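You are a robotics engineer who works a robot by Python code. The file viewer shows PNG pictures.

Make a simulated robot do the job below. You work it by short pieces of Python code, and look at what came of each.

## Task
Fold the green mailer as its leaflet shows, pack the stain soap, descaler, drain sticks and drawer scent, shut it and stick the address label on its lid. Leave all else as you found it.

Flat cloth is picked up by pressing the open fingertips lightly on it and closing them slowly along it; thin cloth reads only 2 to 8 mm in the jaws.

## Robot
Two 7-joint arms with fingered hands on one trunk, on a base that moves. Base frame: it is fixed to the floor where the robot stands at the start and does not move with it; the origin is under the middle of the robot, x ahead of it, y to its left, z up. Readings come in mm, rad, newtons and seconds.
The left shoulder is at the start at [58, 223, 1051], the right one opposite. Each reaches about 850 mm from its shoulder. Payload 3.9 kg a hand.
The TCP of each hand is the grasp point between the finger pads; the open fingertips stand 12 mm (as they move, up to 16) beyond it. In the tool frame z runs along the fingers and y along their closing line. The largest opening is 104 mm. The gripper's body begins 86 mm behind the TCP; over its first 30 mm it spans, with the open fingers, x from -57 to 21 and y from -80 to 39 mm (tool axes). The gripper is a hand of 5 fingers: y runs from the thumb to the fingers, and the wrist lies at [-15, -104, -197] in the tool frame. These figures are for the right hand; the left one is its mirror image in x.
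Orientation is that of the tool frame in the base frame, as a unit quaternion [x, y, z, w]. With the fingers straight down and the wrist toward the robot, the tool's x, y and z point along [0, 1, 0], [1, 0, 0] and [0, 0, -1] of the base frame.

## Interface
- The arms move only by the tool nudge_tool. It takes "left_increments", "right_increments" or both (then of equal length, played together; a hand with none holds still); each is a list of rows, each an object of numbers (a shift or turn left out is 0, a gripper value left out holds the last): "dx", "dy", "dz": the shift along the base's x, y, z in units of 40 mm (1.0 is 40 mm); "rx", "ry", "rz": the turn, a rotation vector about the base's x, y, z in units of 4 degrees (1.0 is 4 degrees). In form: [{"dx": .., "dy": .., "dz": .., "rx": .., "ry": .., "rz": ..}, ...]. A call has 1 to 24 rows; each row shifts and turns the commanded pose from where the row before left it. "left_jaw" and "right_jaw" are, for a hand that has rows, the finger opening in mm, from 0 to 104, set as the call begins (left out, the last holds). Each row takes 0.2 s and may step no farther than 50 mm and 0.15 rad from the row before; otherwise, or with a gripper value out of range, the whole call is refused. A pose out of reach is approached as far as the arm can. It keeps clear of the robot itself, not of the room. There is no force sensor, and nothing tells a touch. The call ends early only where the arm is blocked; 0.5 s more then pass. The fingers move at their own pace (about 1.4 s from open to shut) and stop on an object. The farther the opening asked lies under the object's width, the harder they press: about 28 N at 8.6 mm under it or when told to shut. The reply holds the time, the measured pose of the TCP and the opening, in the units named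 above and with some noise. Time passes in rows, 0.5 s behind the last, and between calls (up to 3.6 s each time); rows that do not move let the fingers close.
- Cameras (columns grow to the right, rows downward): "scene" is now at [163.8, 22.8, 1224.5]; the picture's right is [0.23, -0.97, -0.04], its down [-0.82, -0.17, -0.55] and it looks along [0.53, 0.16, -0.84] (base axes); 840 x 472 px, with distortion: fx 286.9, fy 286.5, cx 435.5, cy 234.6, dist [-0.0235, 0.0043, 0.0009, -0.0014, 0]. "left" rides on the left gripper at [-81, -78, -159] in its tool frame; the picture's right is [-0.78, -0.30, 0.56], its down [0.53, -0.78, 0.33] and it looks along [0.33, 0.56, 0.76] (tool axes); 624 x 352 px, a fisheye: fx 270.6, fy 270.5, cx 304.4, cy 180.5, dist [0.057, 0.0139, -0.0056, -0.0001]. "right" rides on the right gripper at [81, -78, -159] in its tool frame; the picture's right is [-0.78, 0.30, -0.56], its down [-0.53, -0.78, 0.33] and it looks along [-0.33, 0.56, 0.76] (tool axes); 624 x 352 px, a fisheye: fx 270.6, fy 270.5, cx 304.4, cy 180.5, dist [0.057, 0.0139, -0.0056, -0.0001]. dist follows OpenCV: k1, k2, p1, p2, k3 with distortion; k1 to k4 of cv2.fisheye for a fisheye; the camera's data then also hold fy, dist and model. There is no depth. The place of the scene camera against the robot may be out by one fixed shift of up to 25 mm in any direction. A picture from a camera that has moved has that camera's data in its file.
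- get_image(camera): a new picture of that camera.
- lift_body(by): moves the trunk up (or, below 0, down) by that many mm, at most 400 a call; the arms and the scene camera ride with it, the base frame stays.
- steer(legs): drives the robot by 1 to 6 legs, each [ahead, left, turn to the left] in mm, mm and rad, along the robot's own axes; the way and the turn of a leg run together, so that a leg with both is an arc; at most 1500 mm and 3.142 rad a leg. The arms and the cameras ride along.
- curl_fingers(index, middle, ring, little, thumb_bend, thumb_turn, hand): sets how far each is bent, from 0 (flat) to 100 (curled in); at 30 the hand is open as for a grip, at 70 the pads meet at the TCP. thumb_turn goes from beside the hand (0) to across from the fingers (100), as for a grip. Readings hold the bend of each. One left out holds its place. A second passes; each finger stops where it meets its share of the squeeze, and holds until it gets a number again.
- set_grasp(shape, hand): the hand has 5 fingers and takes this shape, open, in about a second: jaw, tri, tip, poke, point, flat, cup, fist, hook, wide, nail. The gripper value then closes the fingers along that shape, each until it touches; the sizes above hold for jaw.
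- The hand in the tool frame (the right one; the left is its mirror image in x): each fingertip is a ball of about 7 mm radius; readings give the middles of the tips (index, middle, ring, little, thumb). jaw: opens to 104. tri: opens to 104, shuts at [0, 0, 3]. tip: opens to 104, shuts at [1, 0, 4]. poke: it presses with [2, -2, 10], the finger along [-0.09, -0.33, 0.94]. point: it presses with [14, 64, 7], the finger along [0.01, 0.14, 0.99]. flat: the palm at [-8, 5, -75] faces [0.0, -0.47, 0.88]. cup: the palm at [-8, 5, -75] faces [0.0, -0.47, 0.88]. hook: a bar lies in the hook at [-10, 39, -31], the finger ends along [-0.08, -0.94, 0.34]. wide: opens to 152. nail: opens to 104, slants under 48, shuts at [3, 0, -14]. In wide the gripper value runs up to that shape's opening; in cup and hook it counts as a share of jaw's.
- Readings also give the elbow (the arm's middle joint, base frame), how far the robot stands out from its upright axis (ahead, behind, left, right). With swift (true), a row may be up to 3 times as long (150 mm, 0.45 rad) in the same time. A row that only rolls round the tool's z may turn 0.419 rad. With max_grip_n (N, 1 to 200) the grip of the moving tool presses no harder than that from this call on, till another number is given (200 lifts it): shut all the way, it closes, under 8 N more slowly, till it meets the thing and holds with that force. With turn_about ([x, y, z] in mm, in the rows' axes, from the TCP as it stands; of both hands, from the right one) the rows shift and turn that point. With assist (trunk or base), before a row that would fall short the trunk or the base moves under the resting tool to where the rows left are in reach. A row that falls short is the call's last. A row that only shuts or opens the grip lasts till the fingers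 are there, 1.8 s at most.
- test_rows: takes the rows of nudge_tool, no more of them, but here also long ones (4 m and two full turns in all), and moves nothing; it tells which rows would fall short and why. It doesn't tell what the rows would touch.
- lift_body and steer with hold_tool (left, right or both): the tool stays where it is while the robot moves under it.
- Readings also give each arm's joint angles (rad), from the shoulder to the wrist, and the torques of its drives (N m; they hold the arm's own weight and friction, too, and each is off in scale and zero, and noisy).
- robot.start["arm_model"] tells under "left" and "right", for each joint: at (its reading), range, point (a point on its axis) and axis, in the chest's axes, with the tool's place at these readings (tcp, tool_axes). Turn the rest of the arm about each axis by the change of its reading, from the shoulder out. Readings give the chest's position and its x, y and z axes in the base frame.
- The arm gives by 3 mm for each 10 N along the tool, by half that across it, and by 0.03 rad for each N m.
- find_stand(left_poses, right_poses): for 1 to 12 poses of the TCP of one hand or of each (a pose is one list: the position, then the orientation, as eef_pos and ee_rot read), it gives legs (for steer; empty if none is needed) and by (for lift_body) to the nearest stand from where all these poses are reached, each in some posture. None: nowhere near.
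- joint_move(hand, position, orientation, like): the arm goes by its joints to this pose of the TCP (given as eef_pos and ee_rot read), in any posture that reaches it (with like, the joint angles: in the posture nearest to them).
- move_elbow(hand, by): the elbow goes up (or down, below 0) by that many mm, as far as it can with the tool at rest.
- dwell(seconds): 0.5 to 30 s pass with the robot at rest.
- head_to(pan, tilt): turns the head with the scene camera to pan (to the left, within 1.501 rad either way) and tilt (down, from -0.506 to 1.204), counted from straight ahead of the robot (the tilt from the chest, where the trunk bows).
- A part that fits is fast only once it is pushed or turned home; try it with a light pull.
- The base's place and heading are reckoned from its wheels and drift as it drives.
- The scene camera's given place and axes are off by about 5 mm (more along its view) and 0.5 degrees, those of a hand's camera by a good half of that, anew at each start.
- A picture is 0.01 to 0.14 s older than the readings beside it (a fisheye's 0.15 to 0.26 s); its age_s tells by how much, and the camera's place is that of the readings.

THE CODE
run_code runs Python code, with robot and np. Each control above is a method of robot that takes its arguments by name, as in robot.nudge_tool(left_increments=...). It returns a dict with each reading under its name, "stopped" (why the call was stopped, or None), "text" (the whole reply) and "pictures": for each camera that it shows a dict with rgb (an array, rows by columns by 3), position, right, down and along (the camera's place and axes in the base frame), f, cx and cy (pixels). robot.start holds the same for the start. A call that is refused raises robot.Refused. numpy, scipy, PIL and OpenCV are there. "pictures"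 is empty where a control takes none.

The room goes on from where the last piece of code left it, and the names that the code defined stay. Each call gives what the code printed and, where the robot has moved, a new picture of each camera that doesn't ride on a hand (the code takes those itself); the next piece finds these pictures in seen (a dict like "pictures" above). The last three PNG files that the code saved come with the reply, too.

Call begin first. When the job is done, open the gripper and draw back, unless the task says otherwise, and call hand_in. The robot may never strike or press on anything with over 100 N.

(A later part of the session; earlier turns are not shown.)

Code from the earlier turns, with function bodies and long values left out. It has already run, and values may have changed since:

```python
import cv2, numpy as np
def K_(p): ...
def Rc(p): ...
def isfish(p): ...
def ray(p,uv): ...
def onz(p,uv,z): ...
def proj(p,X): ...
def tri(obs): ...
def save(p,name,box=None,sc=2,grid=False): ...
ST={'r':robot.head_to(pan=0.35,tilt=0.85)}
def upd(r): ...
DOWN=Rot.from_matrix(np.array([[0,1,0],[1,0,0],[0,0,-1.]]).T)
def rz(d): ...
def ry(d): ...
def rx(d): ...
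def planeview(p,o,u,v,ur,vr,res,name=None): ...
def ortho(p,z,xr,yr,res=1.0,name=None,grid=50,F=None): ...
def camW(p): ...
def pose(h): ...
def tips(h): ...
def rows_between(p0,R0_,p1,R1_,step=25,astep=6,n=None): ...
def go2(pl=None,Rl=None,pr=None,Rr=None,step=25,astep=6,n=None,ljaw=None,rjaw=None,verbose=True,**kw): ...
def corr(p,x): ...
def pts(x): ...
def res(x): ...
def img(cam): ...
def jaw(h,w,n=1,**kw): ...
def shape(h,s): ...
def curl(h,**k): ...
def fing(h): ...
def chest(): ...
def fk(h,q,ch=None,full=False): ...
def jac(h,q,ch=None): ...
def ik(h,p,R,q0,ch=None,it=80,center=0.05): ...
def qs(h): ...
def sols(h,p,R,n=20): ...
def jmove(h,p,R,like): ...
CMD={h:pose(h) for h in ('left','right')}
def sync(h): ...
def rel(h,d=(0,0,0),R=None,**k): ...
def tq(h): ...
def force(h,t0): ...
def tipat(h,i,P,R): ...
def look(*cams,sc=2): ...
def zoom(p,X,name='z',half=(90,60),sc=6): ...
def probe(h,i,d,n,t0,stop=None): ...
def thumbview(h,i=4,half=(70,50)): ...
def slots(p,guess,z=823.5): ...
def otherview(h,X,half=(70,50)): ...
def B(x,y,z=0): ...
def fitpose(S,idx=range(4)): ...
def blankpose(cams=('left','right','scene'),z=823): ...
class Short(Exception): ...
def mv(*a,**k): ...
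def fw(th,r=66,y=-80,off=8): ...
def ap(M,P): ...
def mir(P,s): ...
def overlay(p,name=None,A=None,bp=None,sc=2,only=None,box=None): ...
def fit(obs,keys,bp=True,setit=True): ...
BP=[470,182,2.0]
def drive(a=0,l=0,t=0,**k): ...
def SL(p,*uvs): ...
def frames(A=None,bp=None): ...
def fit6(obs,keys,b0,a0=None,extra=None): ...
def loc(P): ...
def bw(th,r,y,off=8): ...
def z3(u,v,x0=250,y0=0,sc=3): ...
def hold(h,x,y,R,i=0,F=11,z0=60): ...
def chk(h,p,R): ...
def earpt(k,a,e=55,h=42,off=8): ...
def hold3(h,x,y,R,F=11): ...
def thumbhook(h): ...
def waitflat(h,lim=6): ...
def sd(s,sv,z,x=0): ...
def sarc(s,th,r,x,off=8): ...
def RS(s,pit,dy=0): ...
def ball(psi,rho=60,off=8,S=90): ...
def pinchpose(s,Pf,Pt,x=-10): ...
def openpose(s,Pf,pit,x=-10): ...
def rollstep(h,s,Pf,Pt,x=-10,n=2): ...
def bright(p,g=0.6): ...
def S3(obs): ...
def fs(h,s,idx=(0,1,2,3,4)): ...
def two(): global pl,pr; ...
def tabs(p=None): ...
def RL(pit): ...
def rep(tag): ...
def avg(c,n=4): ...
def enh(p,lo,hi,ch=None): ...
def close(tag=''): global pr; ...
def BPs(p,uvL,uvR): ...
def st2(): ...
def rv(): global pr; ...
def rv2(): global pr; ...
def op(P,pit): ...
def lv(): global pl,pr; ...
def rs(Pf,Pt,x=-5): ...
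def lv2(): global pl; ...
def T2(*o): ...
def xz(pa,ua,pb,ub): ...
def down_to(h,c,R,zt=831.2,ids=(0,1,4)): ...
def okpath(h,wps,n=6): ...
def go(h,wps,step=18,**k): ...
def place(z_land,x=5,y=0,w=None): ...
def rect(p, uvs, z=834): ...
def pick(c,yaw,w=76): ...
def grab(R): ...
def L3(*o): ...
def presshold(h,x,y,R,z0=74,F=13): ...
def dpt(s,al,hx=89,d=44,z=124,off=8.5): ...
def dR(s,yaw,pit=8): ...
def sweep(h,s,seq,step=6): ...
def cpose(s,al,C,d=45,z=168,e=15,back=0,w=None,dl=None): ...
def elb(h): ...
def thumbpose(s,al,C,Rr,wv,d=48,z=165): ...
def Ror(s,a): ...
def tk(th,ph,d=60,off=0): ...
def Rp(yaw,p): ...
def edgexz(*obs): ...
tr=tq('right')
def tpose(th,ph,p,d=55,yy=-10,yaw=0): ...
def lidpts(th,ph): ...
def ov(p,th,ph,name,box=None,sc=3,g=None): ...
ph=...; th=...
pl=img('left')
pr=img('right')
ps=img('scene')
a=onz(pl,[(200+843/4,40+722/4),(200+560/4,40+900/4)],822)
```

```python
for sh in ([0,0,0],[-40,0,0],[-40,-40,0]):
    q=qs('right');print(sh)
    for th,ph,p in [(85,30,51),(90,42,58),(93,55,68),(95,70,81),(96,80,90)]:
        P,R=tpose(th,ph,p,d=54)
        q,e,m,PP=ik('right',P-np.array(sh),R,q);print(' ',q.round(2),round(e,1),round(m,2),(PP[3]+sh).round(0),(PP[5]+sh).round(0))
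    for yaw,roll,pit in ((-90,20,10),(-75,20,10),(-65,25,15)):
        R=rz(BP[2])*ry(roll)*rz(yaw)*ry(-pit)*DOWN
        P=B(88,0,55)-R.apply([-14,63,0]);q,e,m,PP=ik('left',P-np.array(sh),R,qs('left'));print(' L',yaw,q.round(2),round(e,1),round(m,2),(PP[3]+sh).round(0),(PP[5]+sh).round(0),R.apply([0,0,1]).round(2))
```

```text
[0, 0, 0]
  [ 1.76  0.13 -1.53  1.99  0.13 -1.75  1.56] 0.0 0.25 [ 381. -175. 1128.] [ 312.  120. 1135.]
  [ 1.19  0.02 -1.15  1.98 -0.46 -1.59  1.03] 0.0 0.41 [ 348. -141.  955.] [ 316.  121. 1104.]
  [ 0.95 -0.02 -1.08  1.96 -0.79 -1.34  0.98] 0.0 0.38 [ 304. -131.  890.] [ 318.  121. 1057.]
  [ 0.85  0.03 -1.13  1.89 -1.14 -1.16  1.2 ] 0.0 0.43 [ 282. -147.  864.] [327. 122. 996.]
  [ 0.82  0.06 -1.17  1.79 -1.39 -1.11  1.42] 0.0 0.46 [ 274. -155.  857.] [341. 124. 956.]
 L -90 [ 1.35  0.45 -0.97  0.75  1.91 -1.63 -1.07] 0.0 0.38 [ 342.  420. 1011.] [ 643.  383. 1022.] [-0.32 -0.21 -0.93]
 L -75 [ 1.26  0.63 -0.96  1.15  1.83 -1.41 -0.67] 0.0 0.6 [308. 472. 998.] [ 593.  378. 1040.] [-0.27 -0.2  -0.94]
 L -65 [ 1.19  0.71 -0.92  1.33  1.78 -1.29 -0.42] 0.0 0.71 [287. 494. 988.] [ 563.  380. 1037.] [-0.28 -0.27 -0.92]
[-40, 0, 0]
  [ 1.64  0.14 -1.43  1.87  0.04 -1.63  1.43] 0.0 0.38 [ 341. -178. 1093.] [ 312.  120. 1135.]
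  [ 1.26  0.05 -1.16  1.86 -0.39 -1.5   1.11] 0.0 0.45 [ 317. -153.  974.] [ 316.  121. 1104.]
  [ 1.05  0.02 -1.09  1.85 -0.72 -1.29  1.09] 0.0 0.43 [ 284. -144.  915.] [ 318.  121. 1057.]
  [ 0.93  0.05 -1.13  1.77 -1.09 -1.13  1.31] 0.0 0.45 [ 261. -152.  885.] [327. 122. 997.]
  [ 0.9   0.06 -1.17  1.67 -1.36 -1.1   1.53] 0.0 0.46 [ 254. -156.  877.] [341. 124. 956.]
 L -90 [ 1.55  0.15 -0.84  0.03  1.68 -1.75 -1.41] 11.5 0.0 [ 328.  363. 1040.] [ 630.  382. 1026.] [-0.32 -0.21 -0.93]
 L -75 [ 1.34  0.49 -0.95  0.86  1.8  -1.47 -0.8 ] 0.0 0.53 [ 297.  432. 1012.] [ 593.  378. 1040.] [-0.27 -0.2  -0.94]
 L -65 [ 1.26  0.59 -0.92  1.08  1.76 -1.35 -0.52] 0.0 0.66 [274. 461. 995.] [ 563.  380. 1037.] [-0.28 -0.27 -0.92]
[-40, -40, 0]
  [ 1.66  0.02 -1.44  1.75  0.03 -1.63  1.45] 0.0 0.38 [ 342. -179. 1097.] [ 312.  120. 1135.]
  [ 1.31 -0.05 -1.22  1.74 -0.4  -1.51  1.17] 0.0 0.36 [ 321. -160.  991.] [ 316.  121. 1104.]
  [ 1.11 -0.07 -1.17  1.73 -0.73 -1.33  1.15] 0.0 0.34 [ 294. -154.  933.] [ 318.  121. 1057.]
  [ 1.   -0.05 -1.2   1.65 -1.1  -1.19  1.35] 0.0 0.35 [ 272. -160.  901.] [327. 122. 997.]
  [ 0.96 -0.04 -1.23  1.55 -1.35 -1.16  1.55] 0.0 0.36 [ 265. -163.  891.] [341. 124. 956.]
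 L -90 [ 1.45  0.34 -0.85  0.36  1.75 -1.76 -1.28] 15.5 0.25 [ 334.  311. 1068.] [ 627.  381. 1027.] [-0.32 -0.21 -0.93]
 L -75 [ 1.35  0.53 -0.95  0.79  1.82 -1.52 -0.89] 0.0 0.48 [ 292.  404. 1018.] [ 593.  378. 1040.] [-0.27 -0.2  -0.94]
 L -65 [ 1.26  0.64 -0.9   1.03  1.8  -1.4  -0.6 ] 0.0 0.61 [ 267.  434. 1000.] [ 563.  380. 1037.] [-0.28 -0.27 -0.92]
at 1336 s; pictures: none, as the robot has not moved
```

```python
shape('left','point')
RB=rz(BP[2])*ry(20)*rz(-90)*ry(-10)*DOWN
def bs(x,y,z): return tipat('left',0,B(x,y,z),RB)
wp=[(B(50,290,200),Rp(-90,15)),bs(105,190,130),bs(112,100,80),bs(110,-5,47)]
print(okpath('left',wp));go('left',wp,step=16)
print(elb('left'),loc(tips('left')).round(0).tolist())
pl=img('left');ps=img('scene');save(pl,'l',sc=2);save(ps,'s',box=(200,40,600,350),sc=3)
```

```text
(np.False_, np.float64(19.4), np.float64(0.0))
Traceback (most recent call last):
  File "code206", line 5, in <module>
    print(okpath('left',wp));go('left',wp,step=16)
                             ~~^^^^^^^^^^^^^^^^^^^
  File "code154", line 13, in go
    if not o[0]: raise RuntimeError('path not reachable %s'%(o,))
                 ^^^^^^^^^^^^^^^^^^^^^^^^^^^^^^^^^^^^^^^^^^^^^^^^
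RuntimeError: path not reachable (np.False_, np.float64(19.4), np.float64(0.0))
at 1339 s; pictures: scene
```

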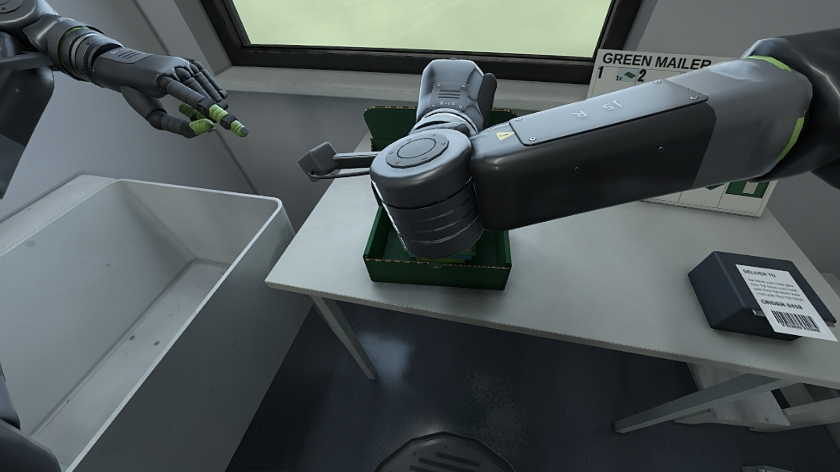

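```python
def RBk(yaw,roll,pit=10): return rz(BP[2])*ry(roll)*rz(yaw)*ry(-pit)*DOWN
def bs(x,y,z,yaw=-90,roll=20,pit=10): return tipat('left',0,B(x,y,z),RBk(yaw,roll,pit))
wp=[(B(50,290,200),Rp(-80,12)),bs(108,190,125,-75,0),bs(110,105,80,-83,6),bs(108,45,55,-88,14),bs(104,-5,47,-90,18)]
print(okpath('left',wp));go('left',wp,step=16)
print(elb('left'),qs('left'),loc(tips('left')).round(0).tolist())
pl=img('left');ps=img('scene');save(pl,'l',sc=2);save(ps,'s',box=(200,40,600,350),sc=3)
```

```text
(np.True_, np.float64(0.0), np.float64(0.19))
[ 347.  403. 1027.] [ 1.374  0.412 -1.047  0.623  1.955 -1.595 -1.175] [[102.0, -2.0, 47.0], [137.0, 78.0, 82.0], [153.0, 80.0, 82.0], [166.0, 82.0, 81.0], [104.0, 34.0, 69.0]]
at 1346 s; pictures: scene, l.png, s.png
```

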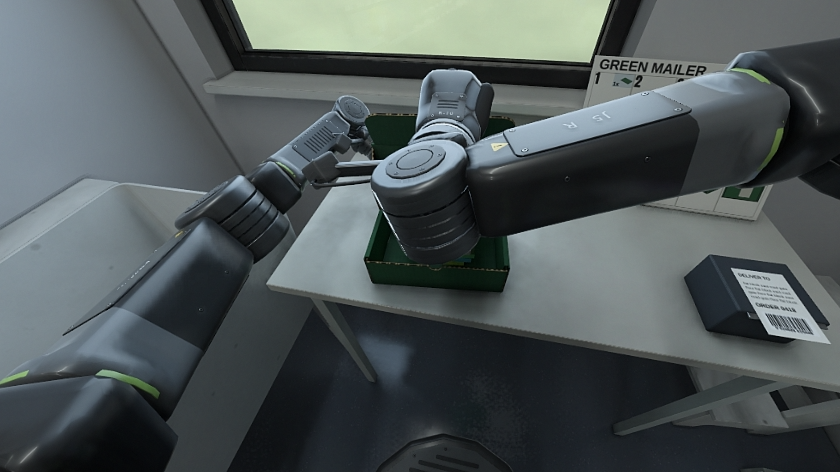

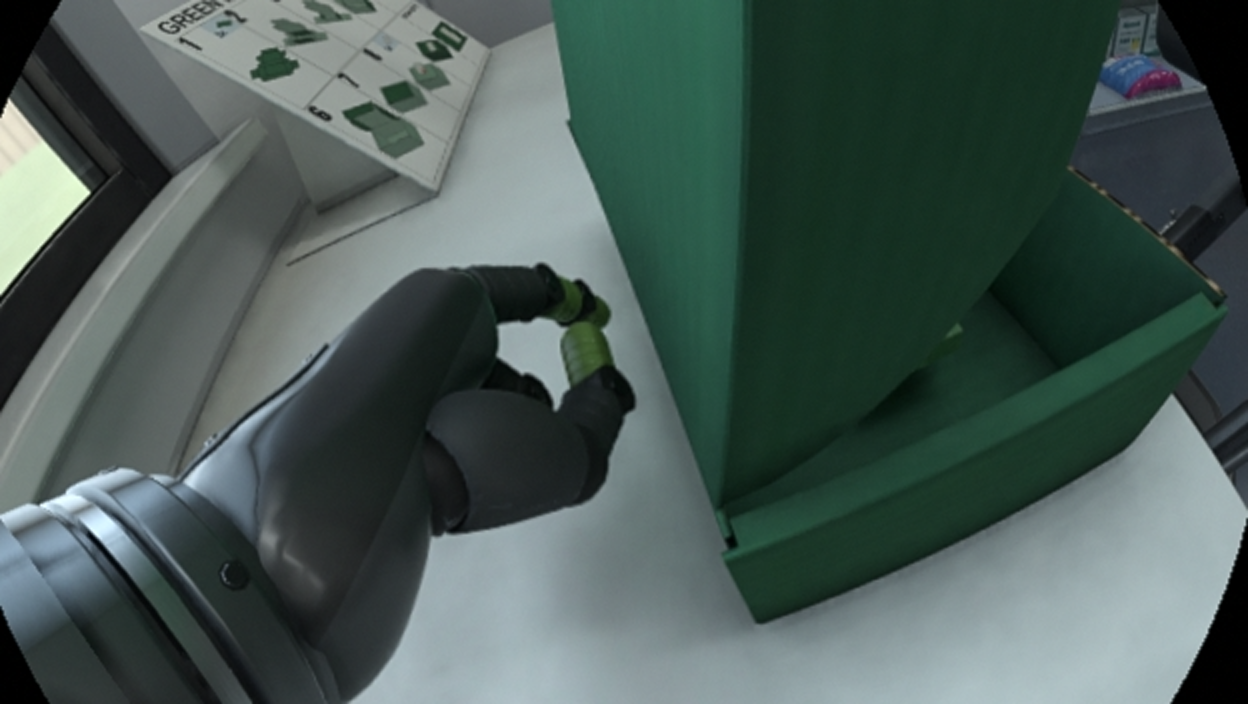

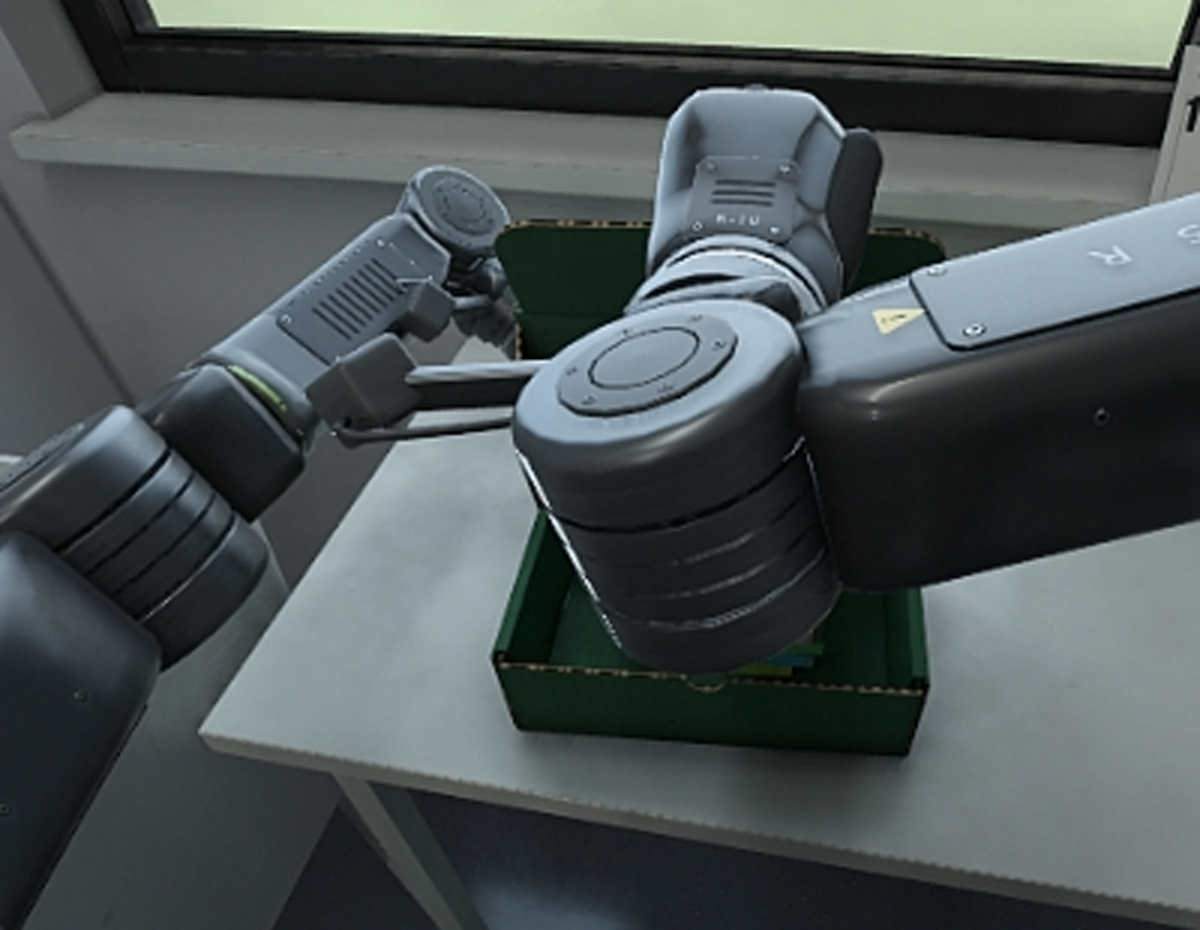

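```python
print(ST['r']['left_bend'])
curl('left',thumb_turn=100,thumb_bend=62)
print(loc(tips('left')).round(0).tolist())
print('back bottom-left',loc(onz(pl,[(379,311)],822)))
go('left',[bs(91,-10,50,-90,19)],step=6)
tl=tq('left')
print(loc(tips('left')).round(0).tolist())
pl=img('left');ov(pl,78,19,'l',sc=2)
```

```text
[29.0, 100.0, 100.0, 100.0, 98.0, 87.0]
[[102.0, -2.0, 47.0], [137.0, 77.0, 82.0], [154.0, 80.0, 82.0], [166.0, 81.0, 81.0], [109.0, 77.0, 27.0]]
back bottom-left [[ 80.23  123.681   0.   ]]
[[89.0, -11.0, 50.0], [125.0, 68.0, 85.0], [142.0, 71.0, 85.0], [154.0, 72.0, 84.0], [96.0, 68.0, 30.0]]
at 1348 s; pictures: scene, l.png
```

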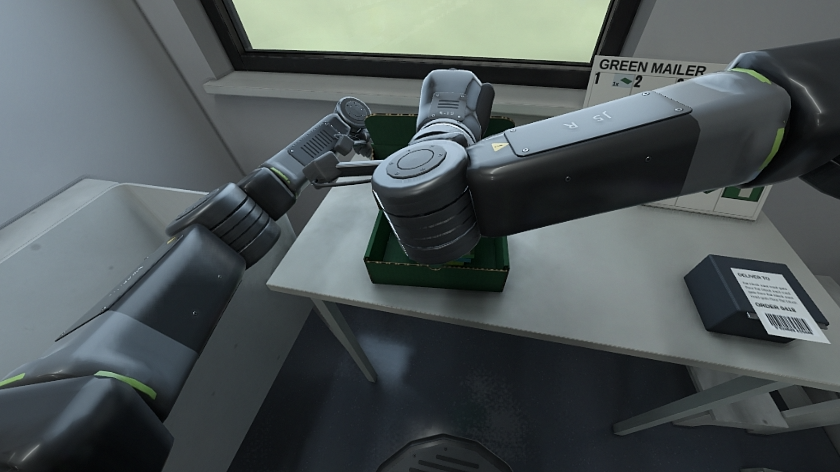

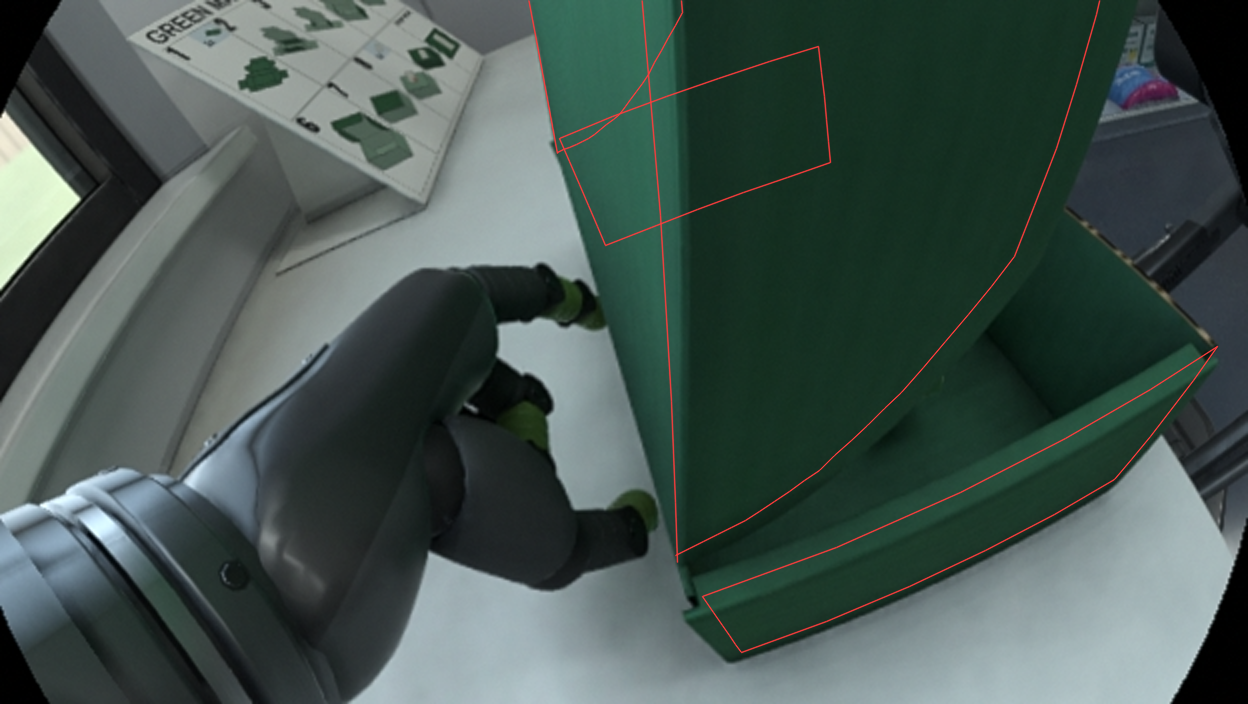

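```python
tr=tq('right')
for th,ph,p in [(82,30,54),(86,42,62),(89,55,72)]:
    P,R=tpose(th,ph,p,d=54)
    go('right',[(P+[0,0,-1.5],R)],step=5)
    f=force('right',tr)
    print(th,ph,ST['r']['right_grip_width'],loc(tips('right')).round(0)[[0,4]].tolist(),f.round(1),force('left',tl).round(1),elb('right'),qs('right')[5])
pl=img('left');pr=img('right');ps=img('scene')
ov(pl,th,ph,'l',sc=2,g=0.7);ov(pr,th,ph,'r',box=(0,100,440,352),sc=3,g=0.7)
```

```text
82 30 0.0 [[28.0, 2.0, 269.0], [20.0, -9.0, 259.0]] [-0.6 -2.1  1.9] [0.6 0.7 0.5] [ 361. -164. 1212.] -1.751
86 42 0.1 [[34.0, -5.0, 267.0], [28.0, -10.0, 256.0]] [-0.6  2.3  2.4] [1.7 0.4 1. ] [ 367. -151. 1209.] -1.813
89 55 0.0 [[34.0, -5.0, 260.0], [29.0, -11.0, 249.0]] [1.6 3.1 1.9] [ 0.2 -0.1  0.8] [ 370. -143. 1179.] -1.902
at 1351 s; pictures: scene, l.png, r.png
```

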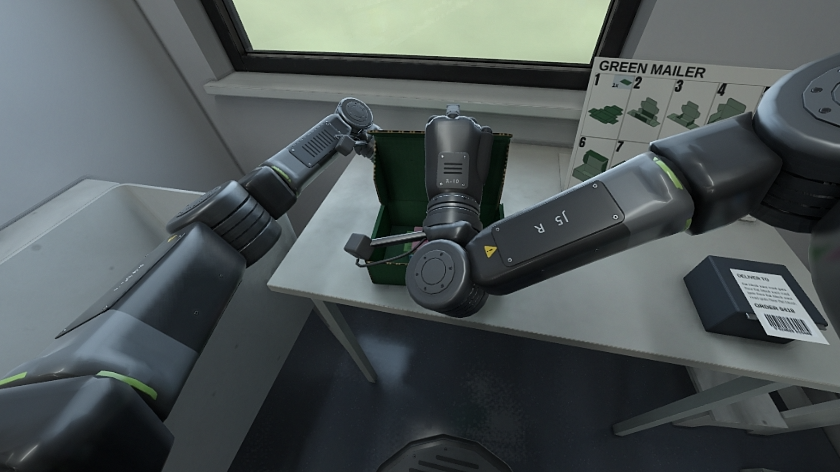

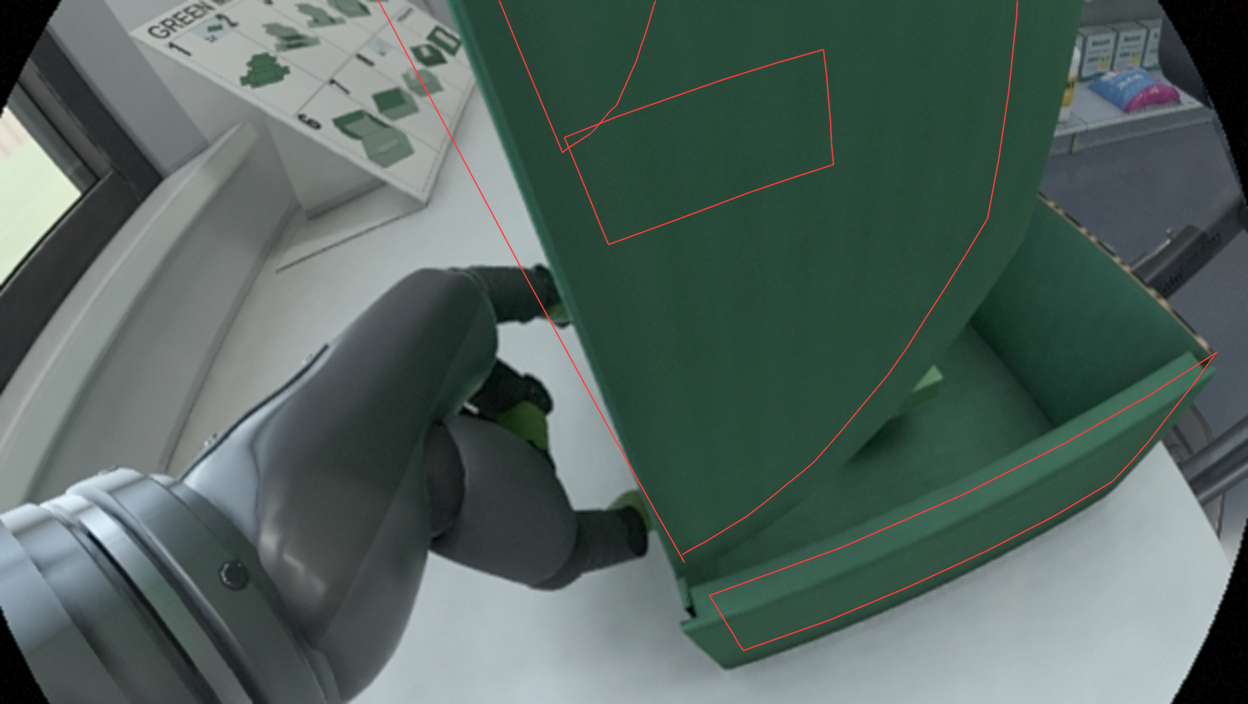

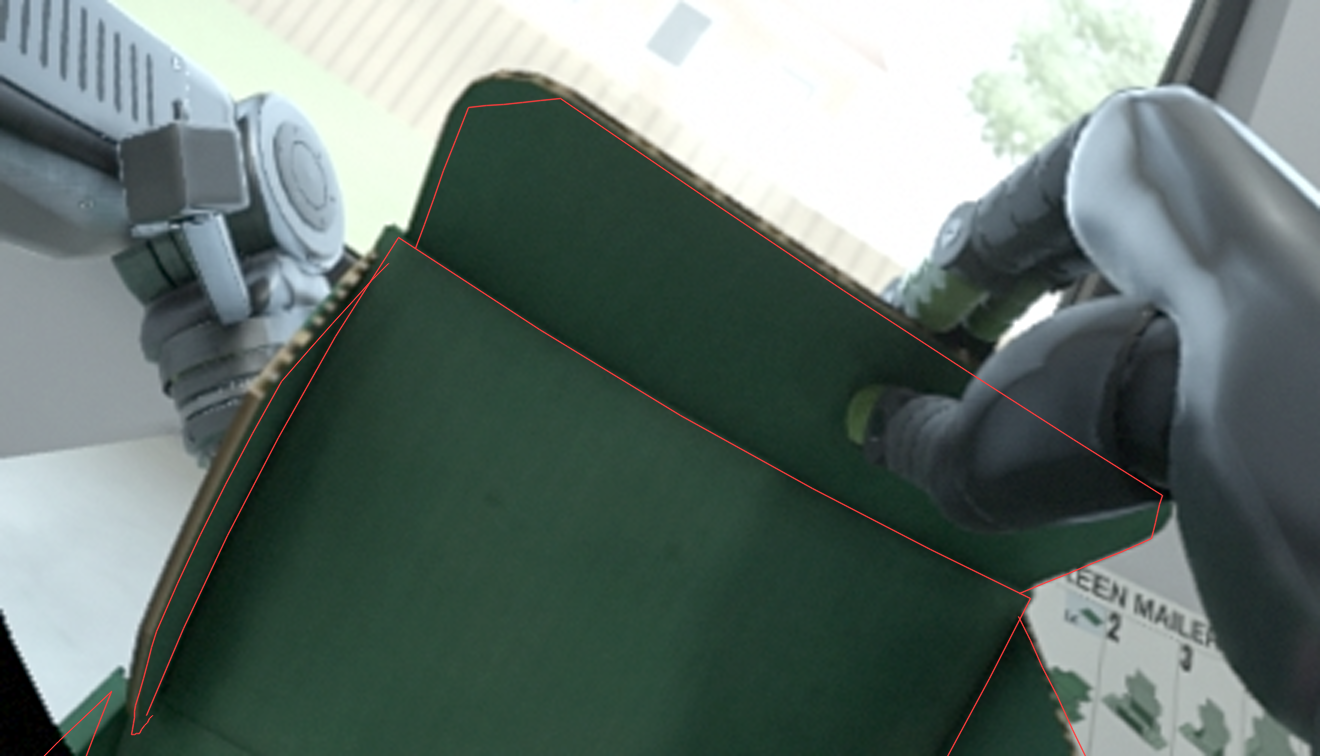

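```python
r=upd(robot.move_elbow(hand='right',by=-220));print(r['stopped'],elb('right'),qs('right'),loc(tips('right')).round(0)[[0,4]].tolist())
tr=tq('right')
for th,ph,p in [(91,66,80),(93,76,87),(94,84,92)]:
    P,R=tpose(th,ph,p,d=54)
    go('right',[(P+[0,0,-1.5],R)],step=5)
    f=force('right',tr)
    print(th,ph,ST['r']['right_grip_width'],loc(tips('right')).round(0)[[0,4]].tolist(),f.round(1),force('left',tl).round(1),elb('right'),qs('right')[5])
pl=img('left');pr=img('right');ps=img('scene')
ov(ps,th,ph,'s',box=(320,90,560,320),sc=4,g=0.7);ov(pr,th,ph,'r',box=(0,100,440,352),sc=3,g=0.7)
```

```text
None [ 340. -171.  951.] [ 1.164  0.105 -1.365  1.976 -0.768 -1.525  1.244] [[34.0, -3.0, 259.0], [28.0, -12.0, 248.0]]
91 66 0.0 [[35.0, -3.0, 251.0], [30.0, -11.0, 240.0]] [-0.6  2.5  1.7] [1.1 0.5 1.1] [ 334. -180.  942.] -1.482
93 76 0.0 [[37.0, -4.0, 244.0], [35.0, -11.0, 232.0]] [-2.1  0.9 -0.3] [1.2 0.9 1.9] [ 336. -181.  945.] -1.475
94 84 0.0 [[37.0, -3.0, 237.0], [36.0, -11.0, 225.0]] [-0.4  1.6  0.7] [1.1 0.2 1. ] [ 328. -183.  938.] -1.477
at 1355 s; pictures: scene, s.png, r.png
```

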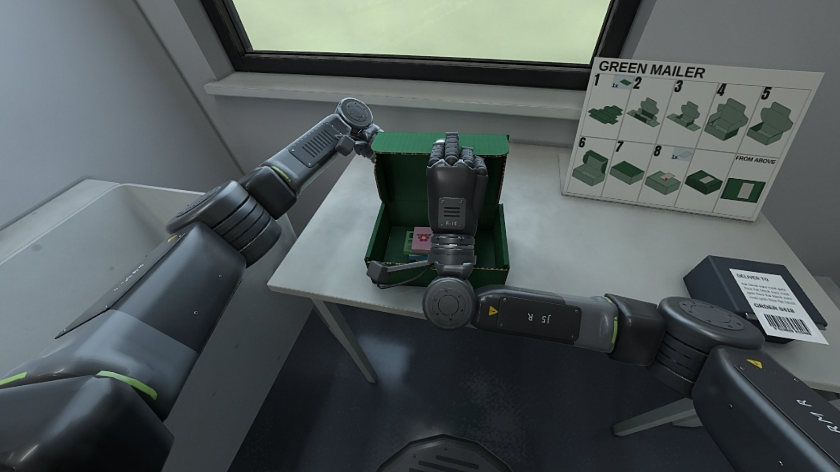

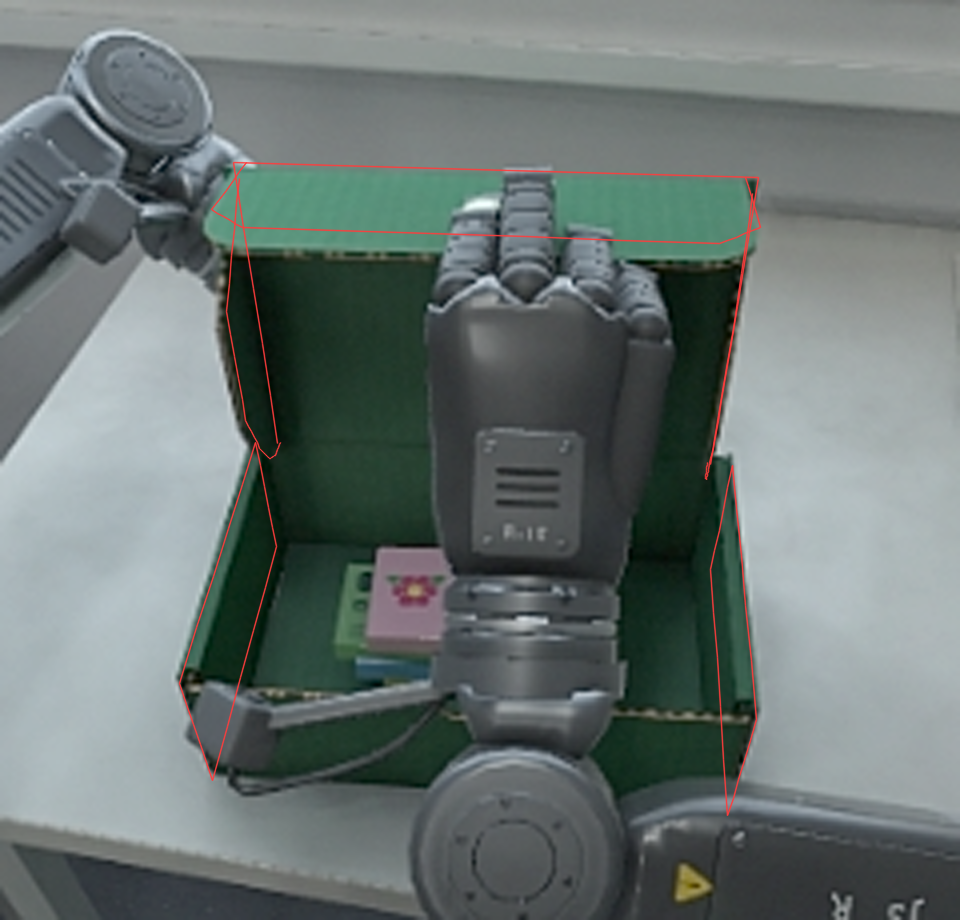

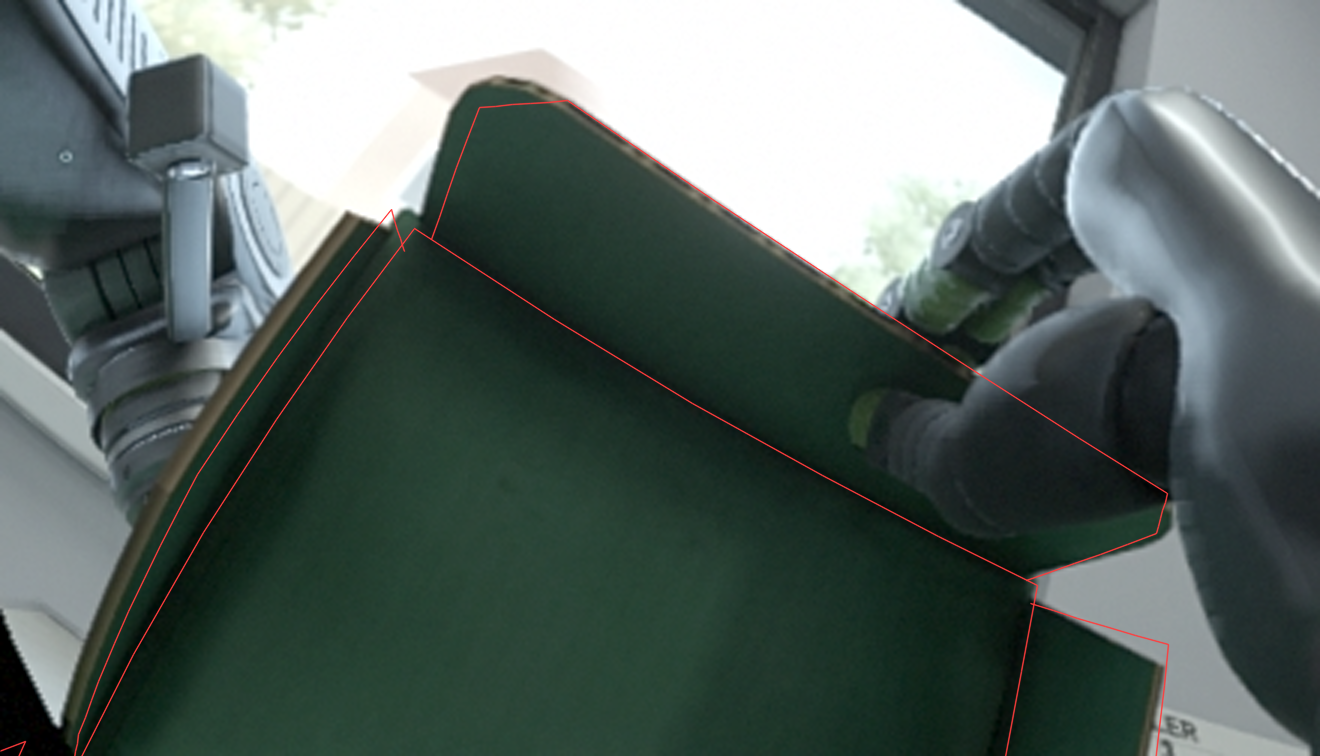

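```python
P,R=tpose(94,94,97,d=54);go('right',[(P+[0,0,-1.5],R)],step=5);print(elb('right'),force('right',tr).round(1))
pr=img('right');ov(pr,94,94,'r0',box=(0,100,440,352),sc=2,g=0.7)
go('right',[tpose(92,78,90,d=54),tpose(89,62,78,d=54),tpose(87,54,72,d=54)],step=6)
jaw('right',50,n=5,max_grip_n=200)
p,R=CMD['right']
go('right',[(p+R.apply([0,0,-50]),R)],step=12)
print(elb('right'))
pl=img('left');pr=img('right');ps=img('scene')
ov(ps,87,52,'s',box=(320,90,560,320),sc=4,g=0.7);ov(pr,87,52,'r',box=(0,100,440,352),sc=3,g=0.7)
```

```text
[ 329. -179.  934.] [-1.6  0.9 -0.2]
[ 335. -158.  947.]
at 1362 s; pictures: scene, r0.png, s.png, r.png
```

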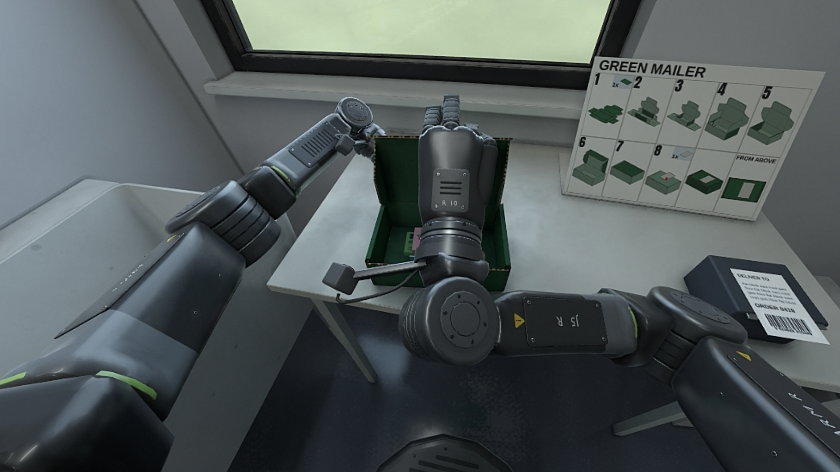

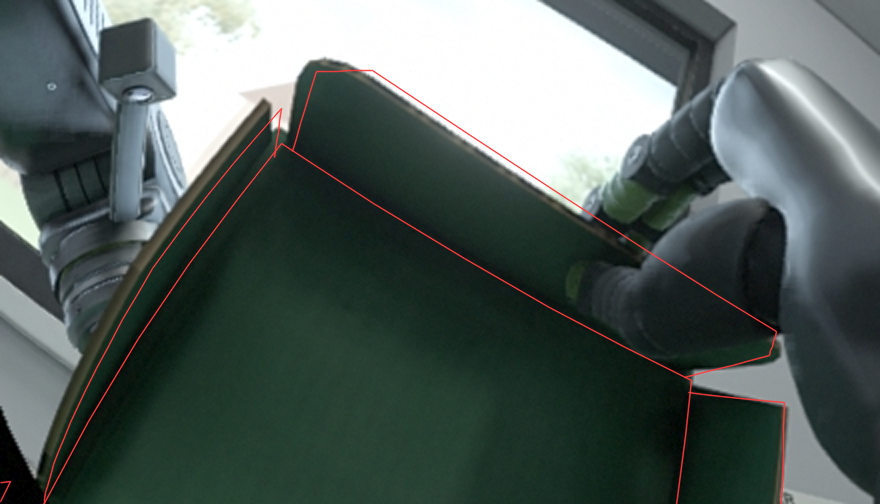

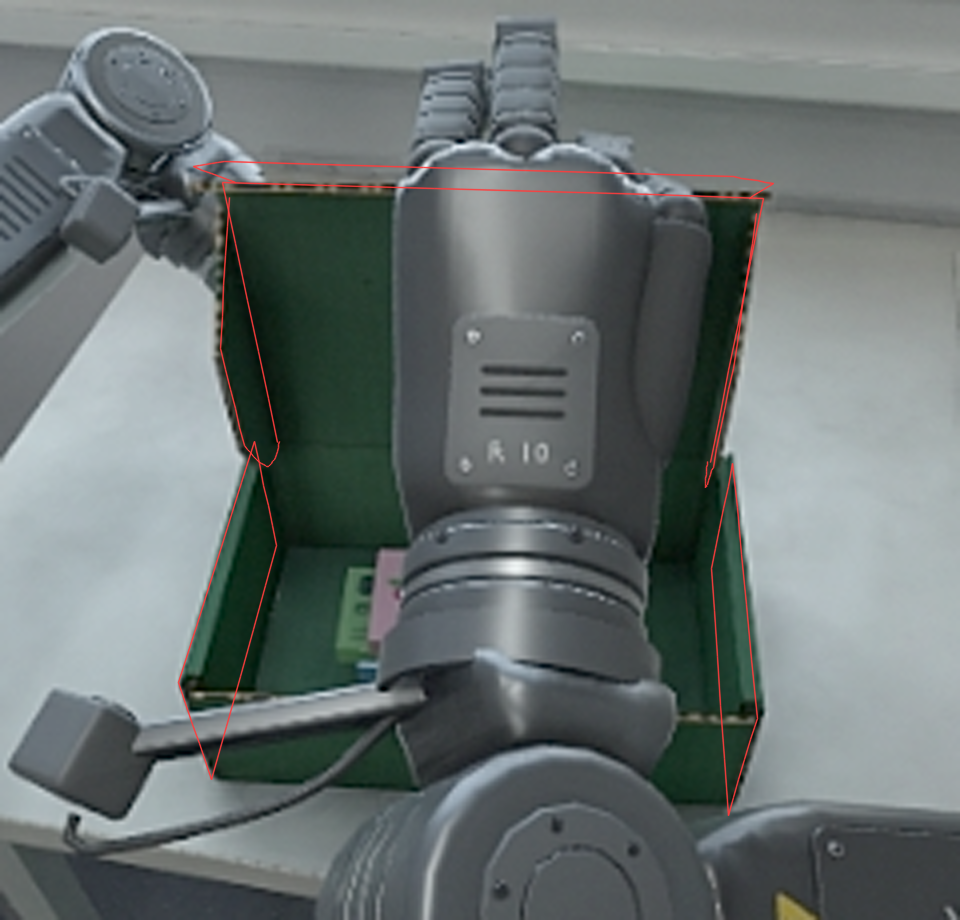

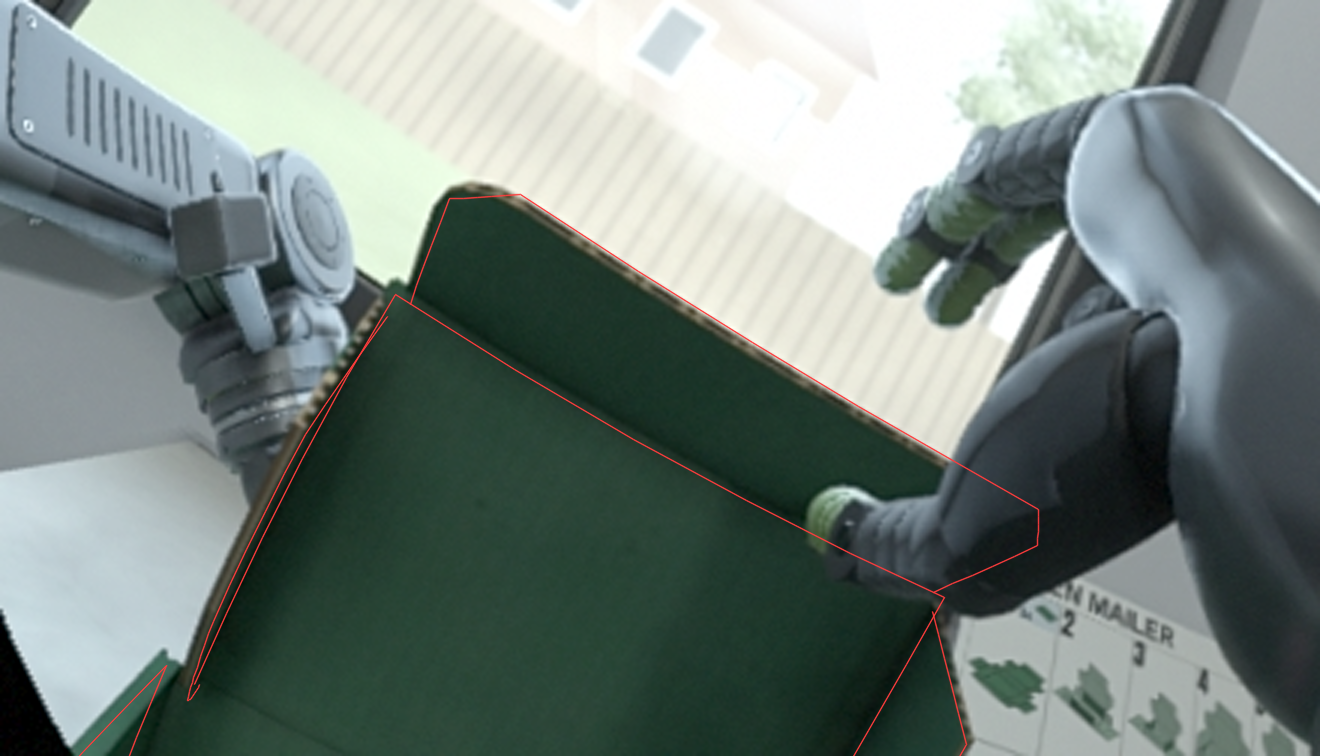

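```python
def bpose(th,ph,p,d,yy=0,yaw=4,extra=0):
    a=np.radians(th-ph);n=np.array([np.sin(a),np.cos(a)]);yt=np.array([np.cos(np.radians(p)),np.sin(np.radians(p))])
    x,z=tk(th,ph,d,8.3+7.5*abs(n@yt)+extra);R=Rp(yaw,p);return (B(x,yy,z)-R.apply([0,0,3.5]),R)
SEQ=[(87,57,0,54),(80,64,2,53),(70,74,6,51),(60,82,12,50),(50,90,18,48),(42,96,23,47),(36,101,27,46),(31,104,30,45),(24,104,30,44)]
wp=[(B(-25,-30,300),Rp(15,55)),(B(-5,-40,335),Rp(25,30))]
print(okpath('right',wp));go('right',wp,step=16)
print(elb('right'),qs('right'))
if elb('right')[2]<1120:
    r=upd(robot.move_elbow(hand='right',by=float(1180-elb('right')[2])));print(r['stopped'],elb('right'),qs('right'))
shape('right','jaw');jaw('right',0,n=7)
q=qs('right')
for s in SEQ:
    P,R=bpose(*s);q,e,m,PP=ik('right',P,R,q);print(s,loc(P).round(0),q.round(2),round(e,1),round(m,2),PP[3].round(0),PP[5].round(0))
```

```text
(np.True_, np.float64(0.0), np.float64(0.22))
[ 374. -213. 1075.] [ 1.531  0.215 -0.815  2.004  0.698 -1.613  0.799]
None [ 350. -272. 1175.] [ 1.861  0.417 -1.201  2.007  0.894 -1.319  1.089]
(87, 57, 0, 54) [ 31.  -0. 265.] [ 2.09  0.06 -1.55  1.42  1.38 -1.44  1.21] 0.0 0.46 [ 352. -156. 1245.] [ 425.  136. 1284.]
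(80, 64, 2, 53) [  6.  -0. 250.] [ 2.1   0.1  -1.57  1.58  1.34 -1.43  1.34] 0.0 0.5 [ 351. -168. 1247.] [ 393.  132. 1266.]
(70, 74, 6, 51) [-23.  -0. 223.] [ 2.1   0.12 -1.61  1.78  1.24 -1.44  1.53] 0.0 0.52 [ 352. -177. 1244.] [ 351.  126. 1231.]
(60, 82, 12, 50) [-46.  -0. 198.] [ 2.07  0.12 -1.66  1.95  1.07 -1.48  1.72] 0.0 0.52 [ 355. -176. 1237.] [ 311.  120. 1191.]
(50, 90, 18, 48) [-61.  -0. 170.] [ 2.02  0.09 -1.72  2.07  0.9  -1.56  1.88] 0.0 0.44 [ 362. -167. 1221.] [ 278.  115. 1147.]
(42, 96, 23, 47) [-70.  -0. 147.] [ 1.95  0.06 -1.77  2.14  0.73 -1.65  1.98] 0.0 0.35 [ 369. -155. 1197.] [ 256.  112. 1110.]
(36, 101, 27, 46) [-74.  -0. 129.] [ 1.86  0.04 -1.81  2.17  0.58 -1.75  2.  ] 0.0 0.26 [ 376. -148. 1167.] [ 243.  110. 1079.]
(31, 104, 30, 45) [-76.  -0. 115.] [ 1.74  0.03 -1.81  2.18  0.42 -1.83  1.96] 0.0 0.17 [ 380. -148. 1128.] [ 235.  108. 1056.]
(24, 104, 30, 44) [-80.  -0.  97.] [ 1.58  0.05 -1.77  2.18  0.28 -1.89  1.85] 0.0 0.12 [ 379. -153. 1077.] [ 231.  108. 1038.]
at 1372 s; pictures: scene
```

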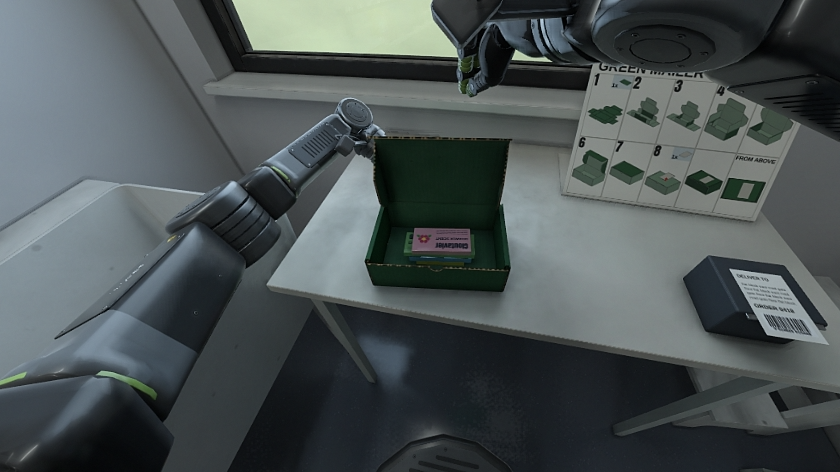

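```python
ps=img('scene');save(ps,'s0',box=(340,120,540,310),sc=5,grid=20)
P,R=bpose(87,57,0,54,yy=2,yaw=6,extra=14)
go('right',[(P+[0,0,25],R),(P,R)],step=14)
pr=img('right');pl=img('left')
ov(pr,87,57,'r',sc=2,g=0.7);ov(pl,87,57,'l',sc=2,g=0.7)
```

```text
at 1374 s; pictures: scene, s0.png, r.png, l.png
```

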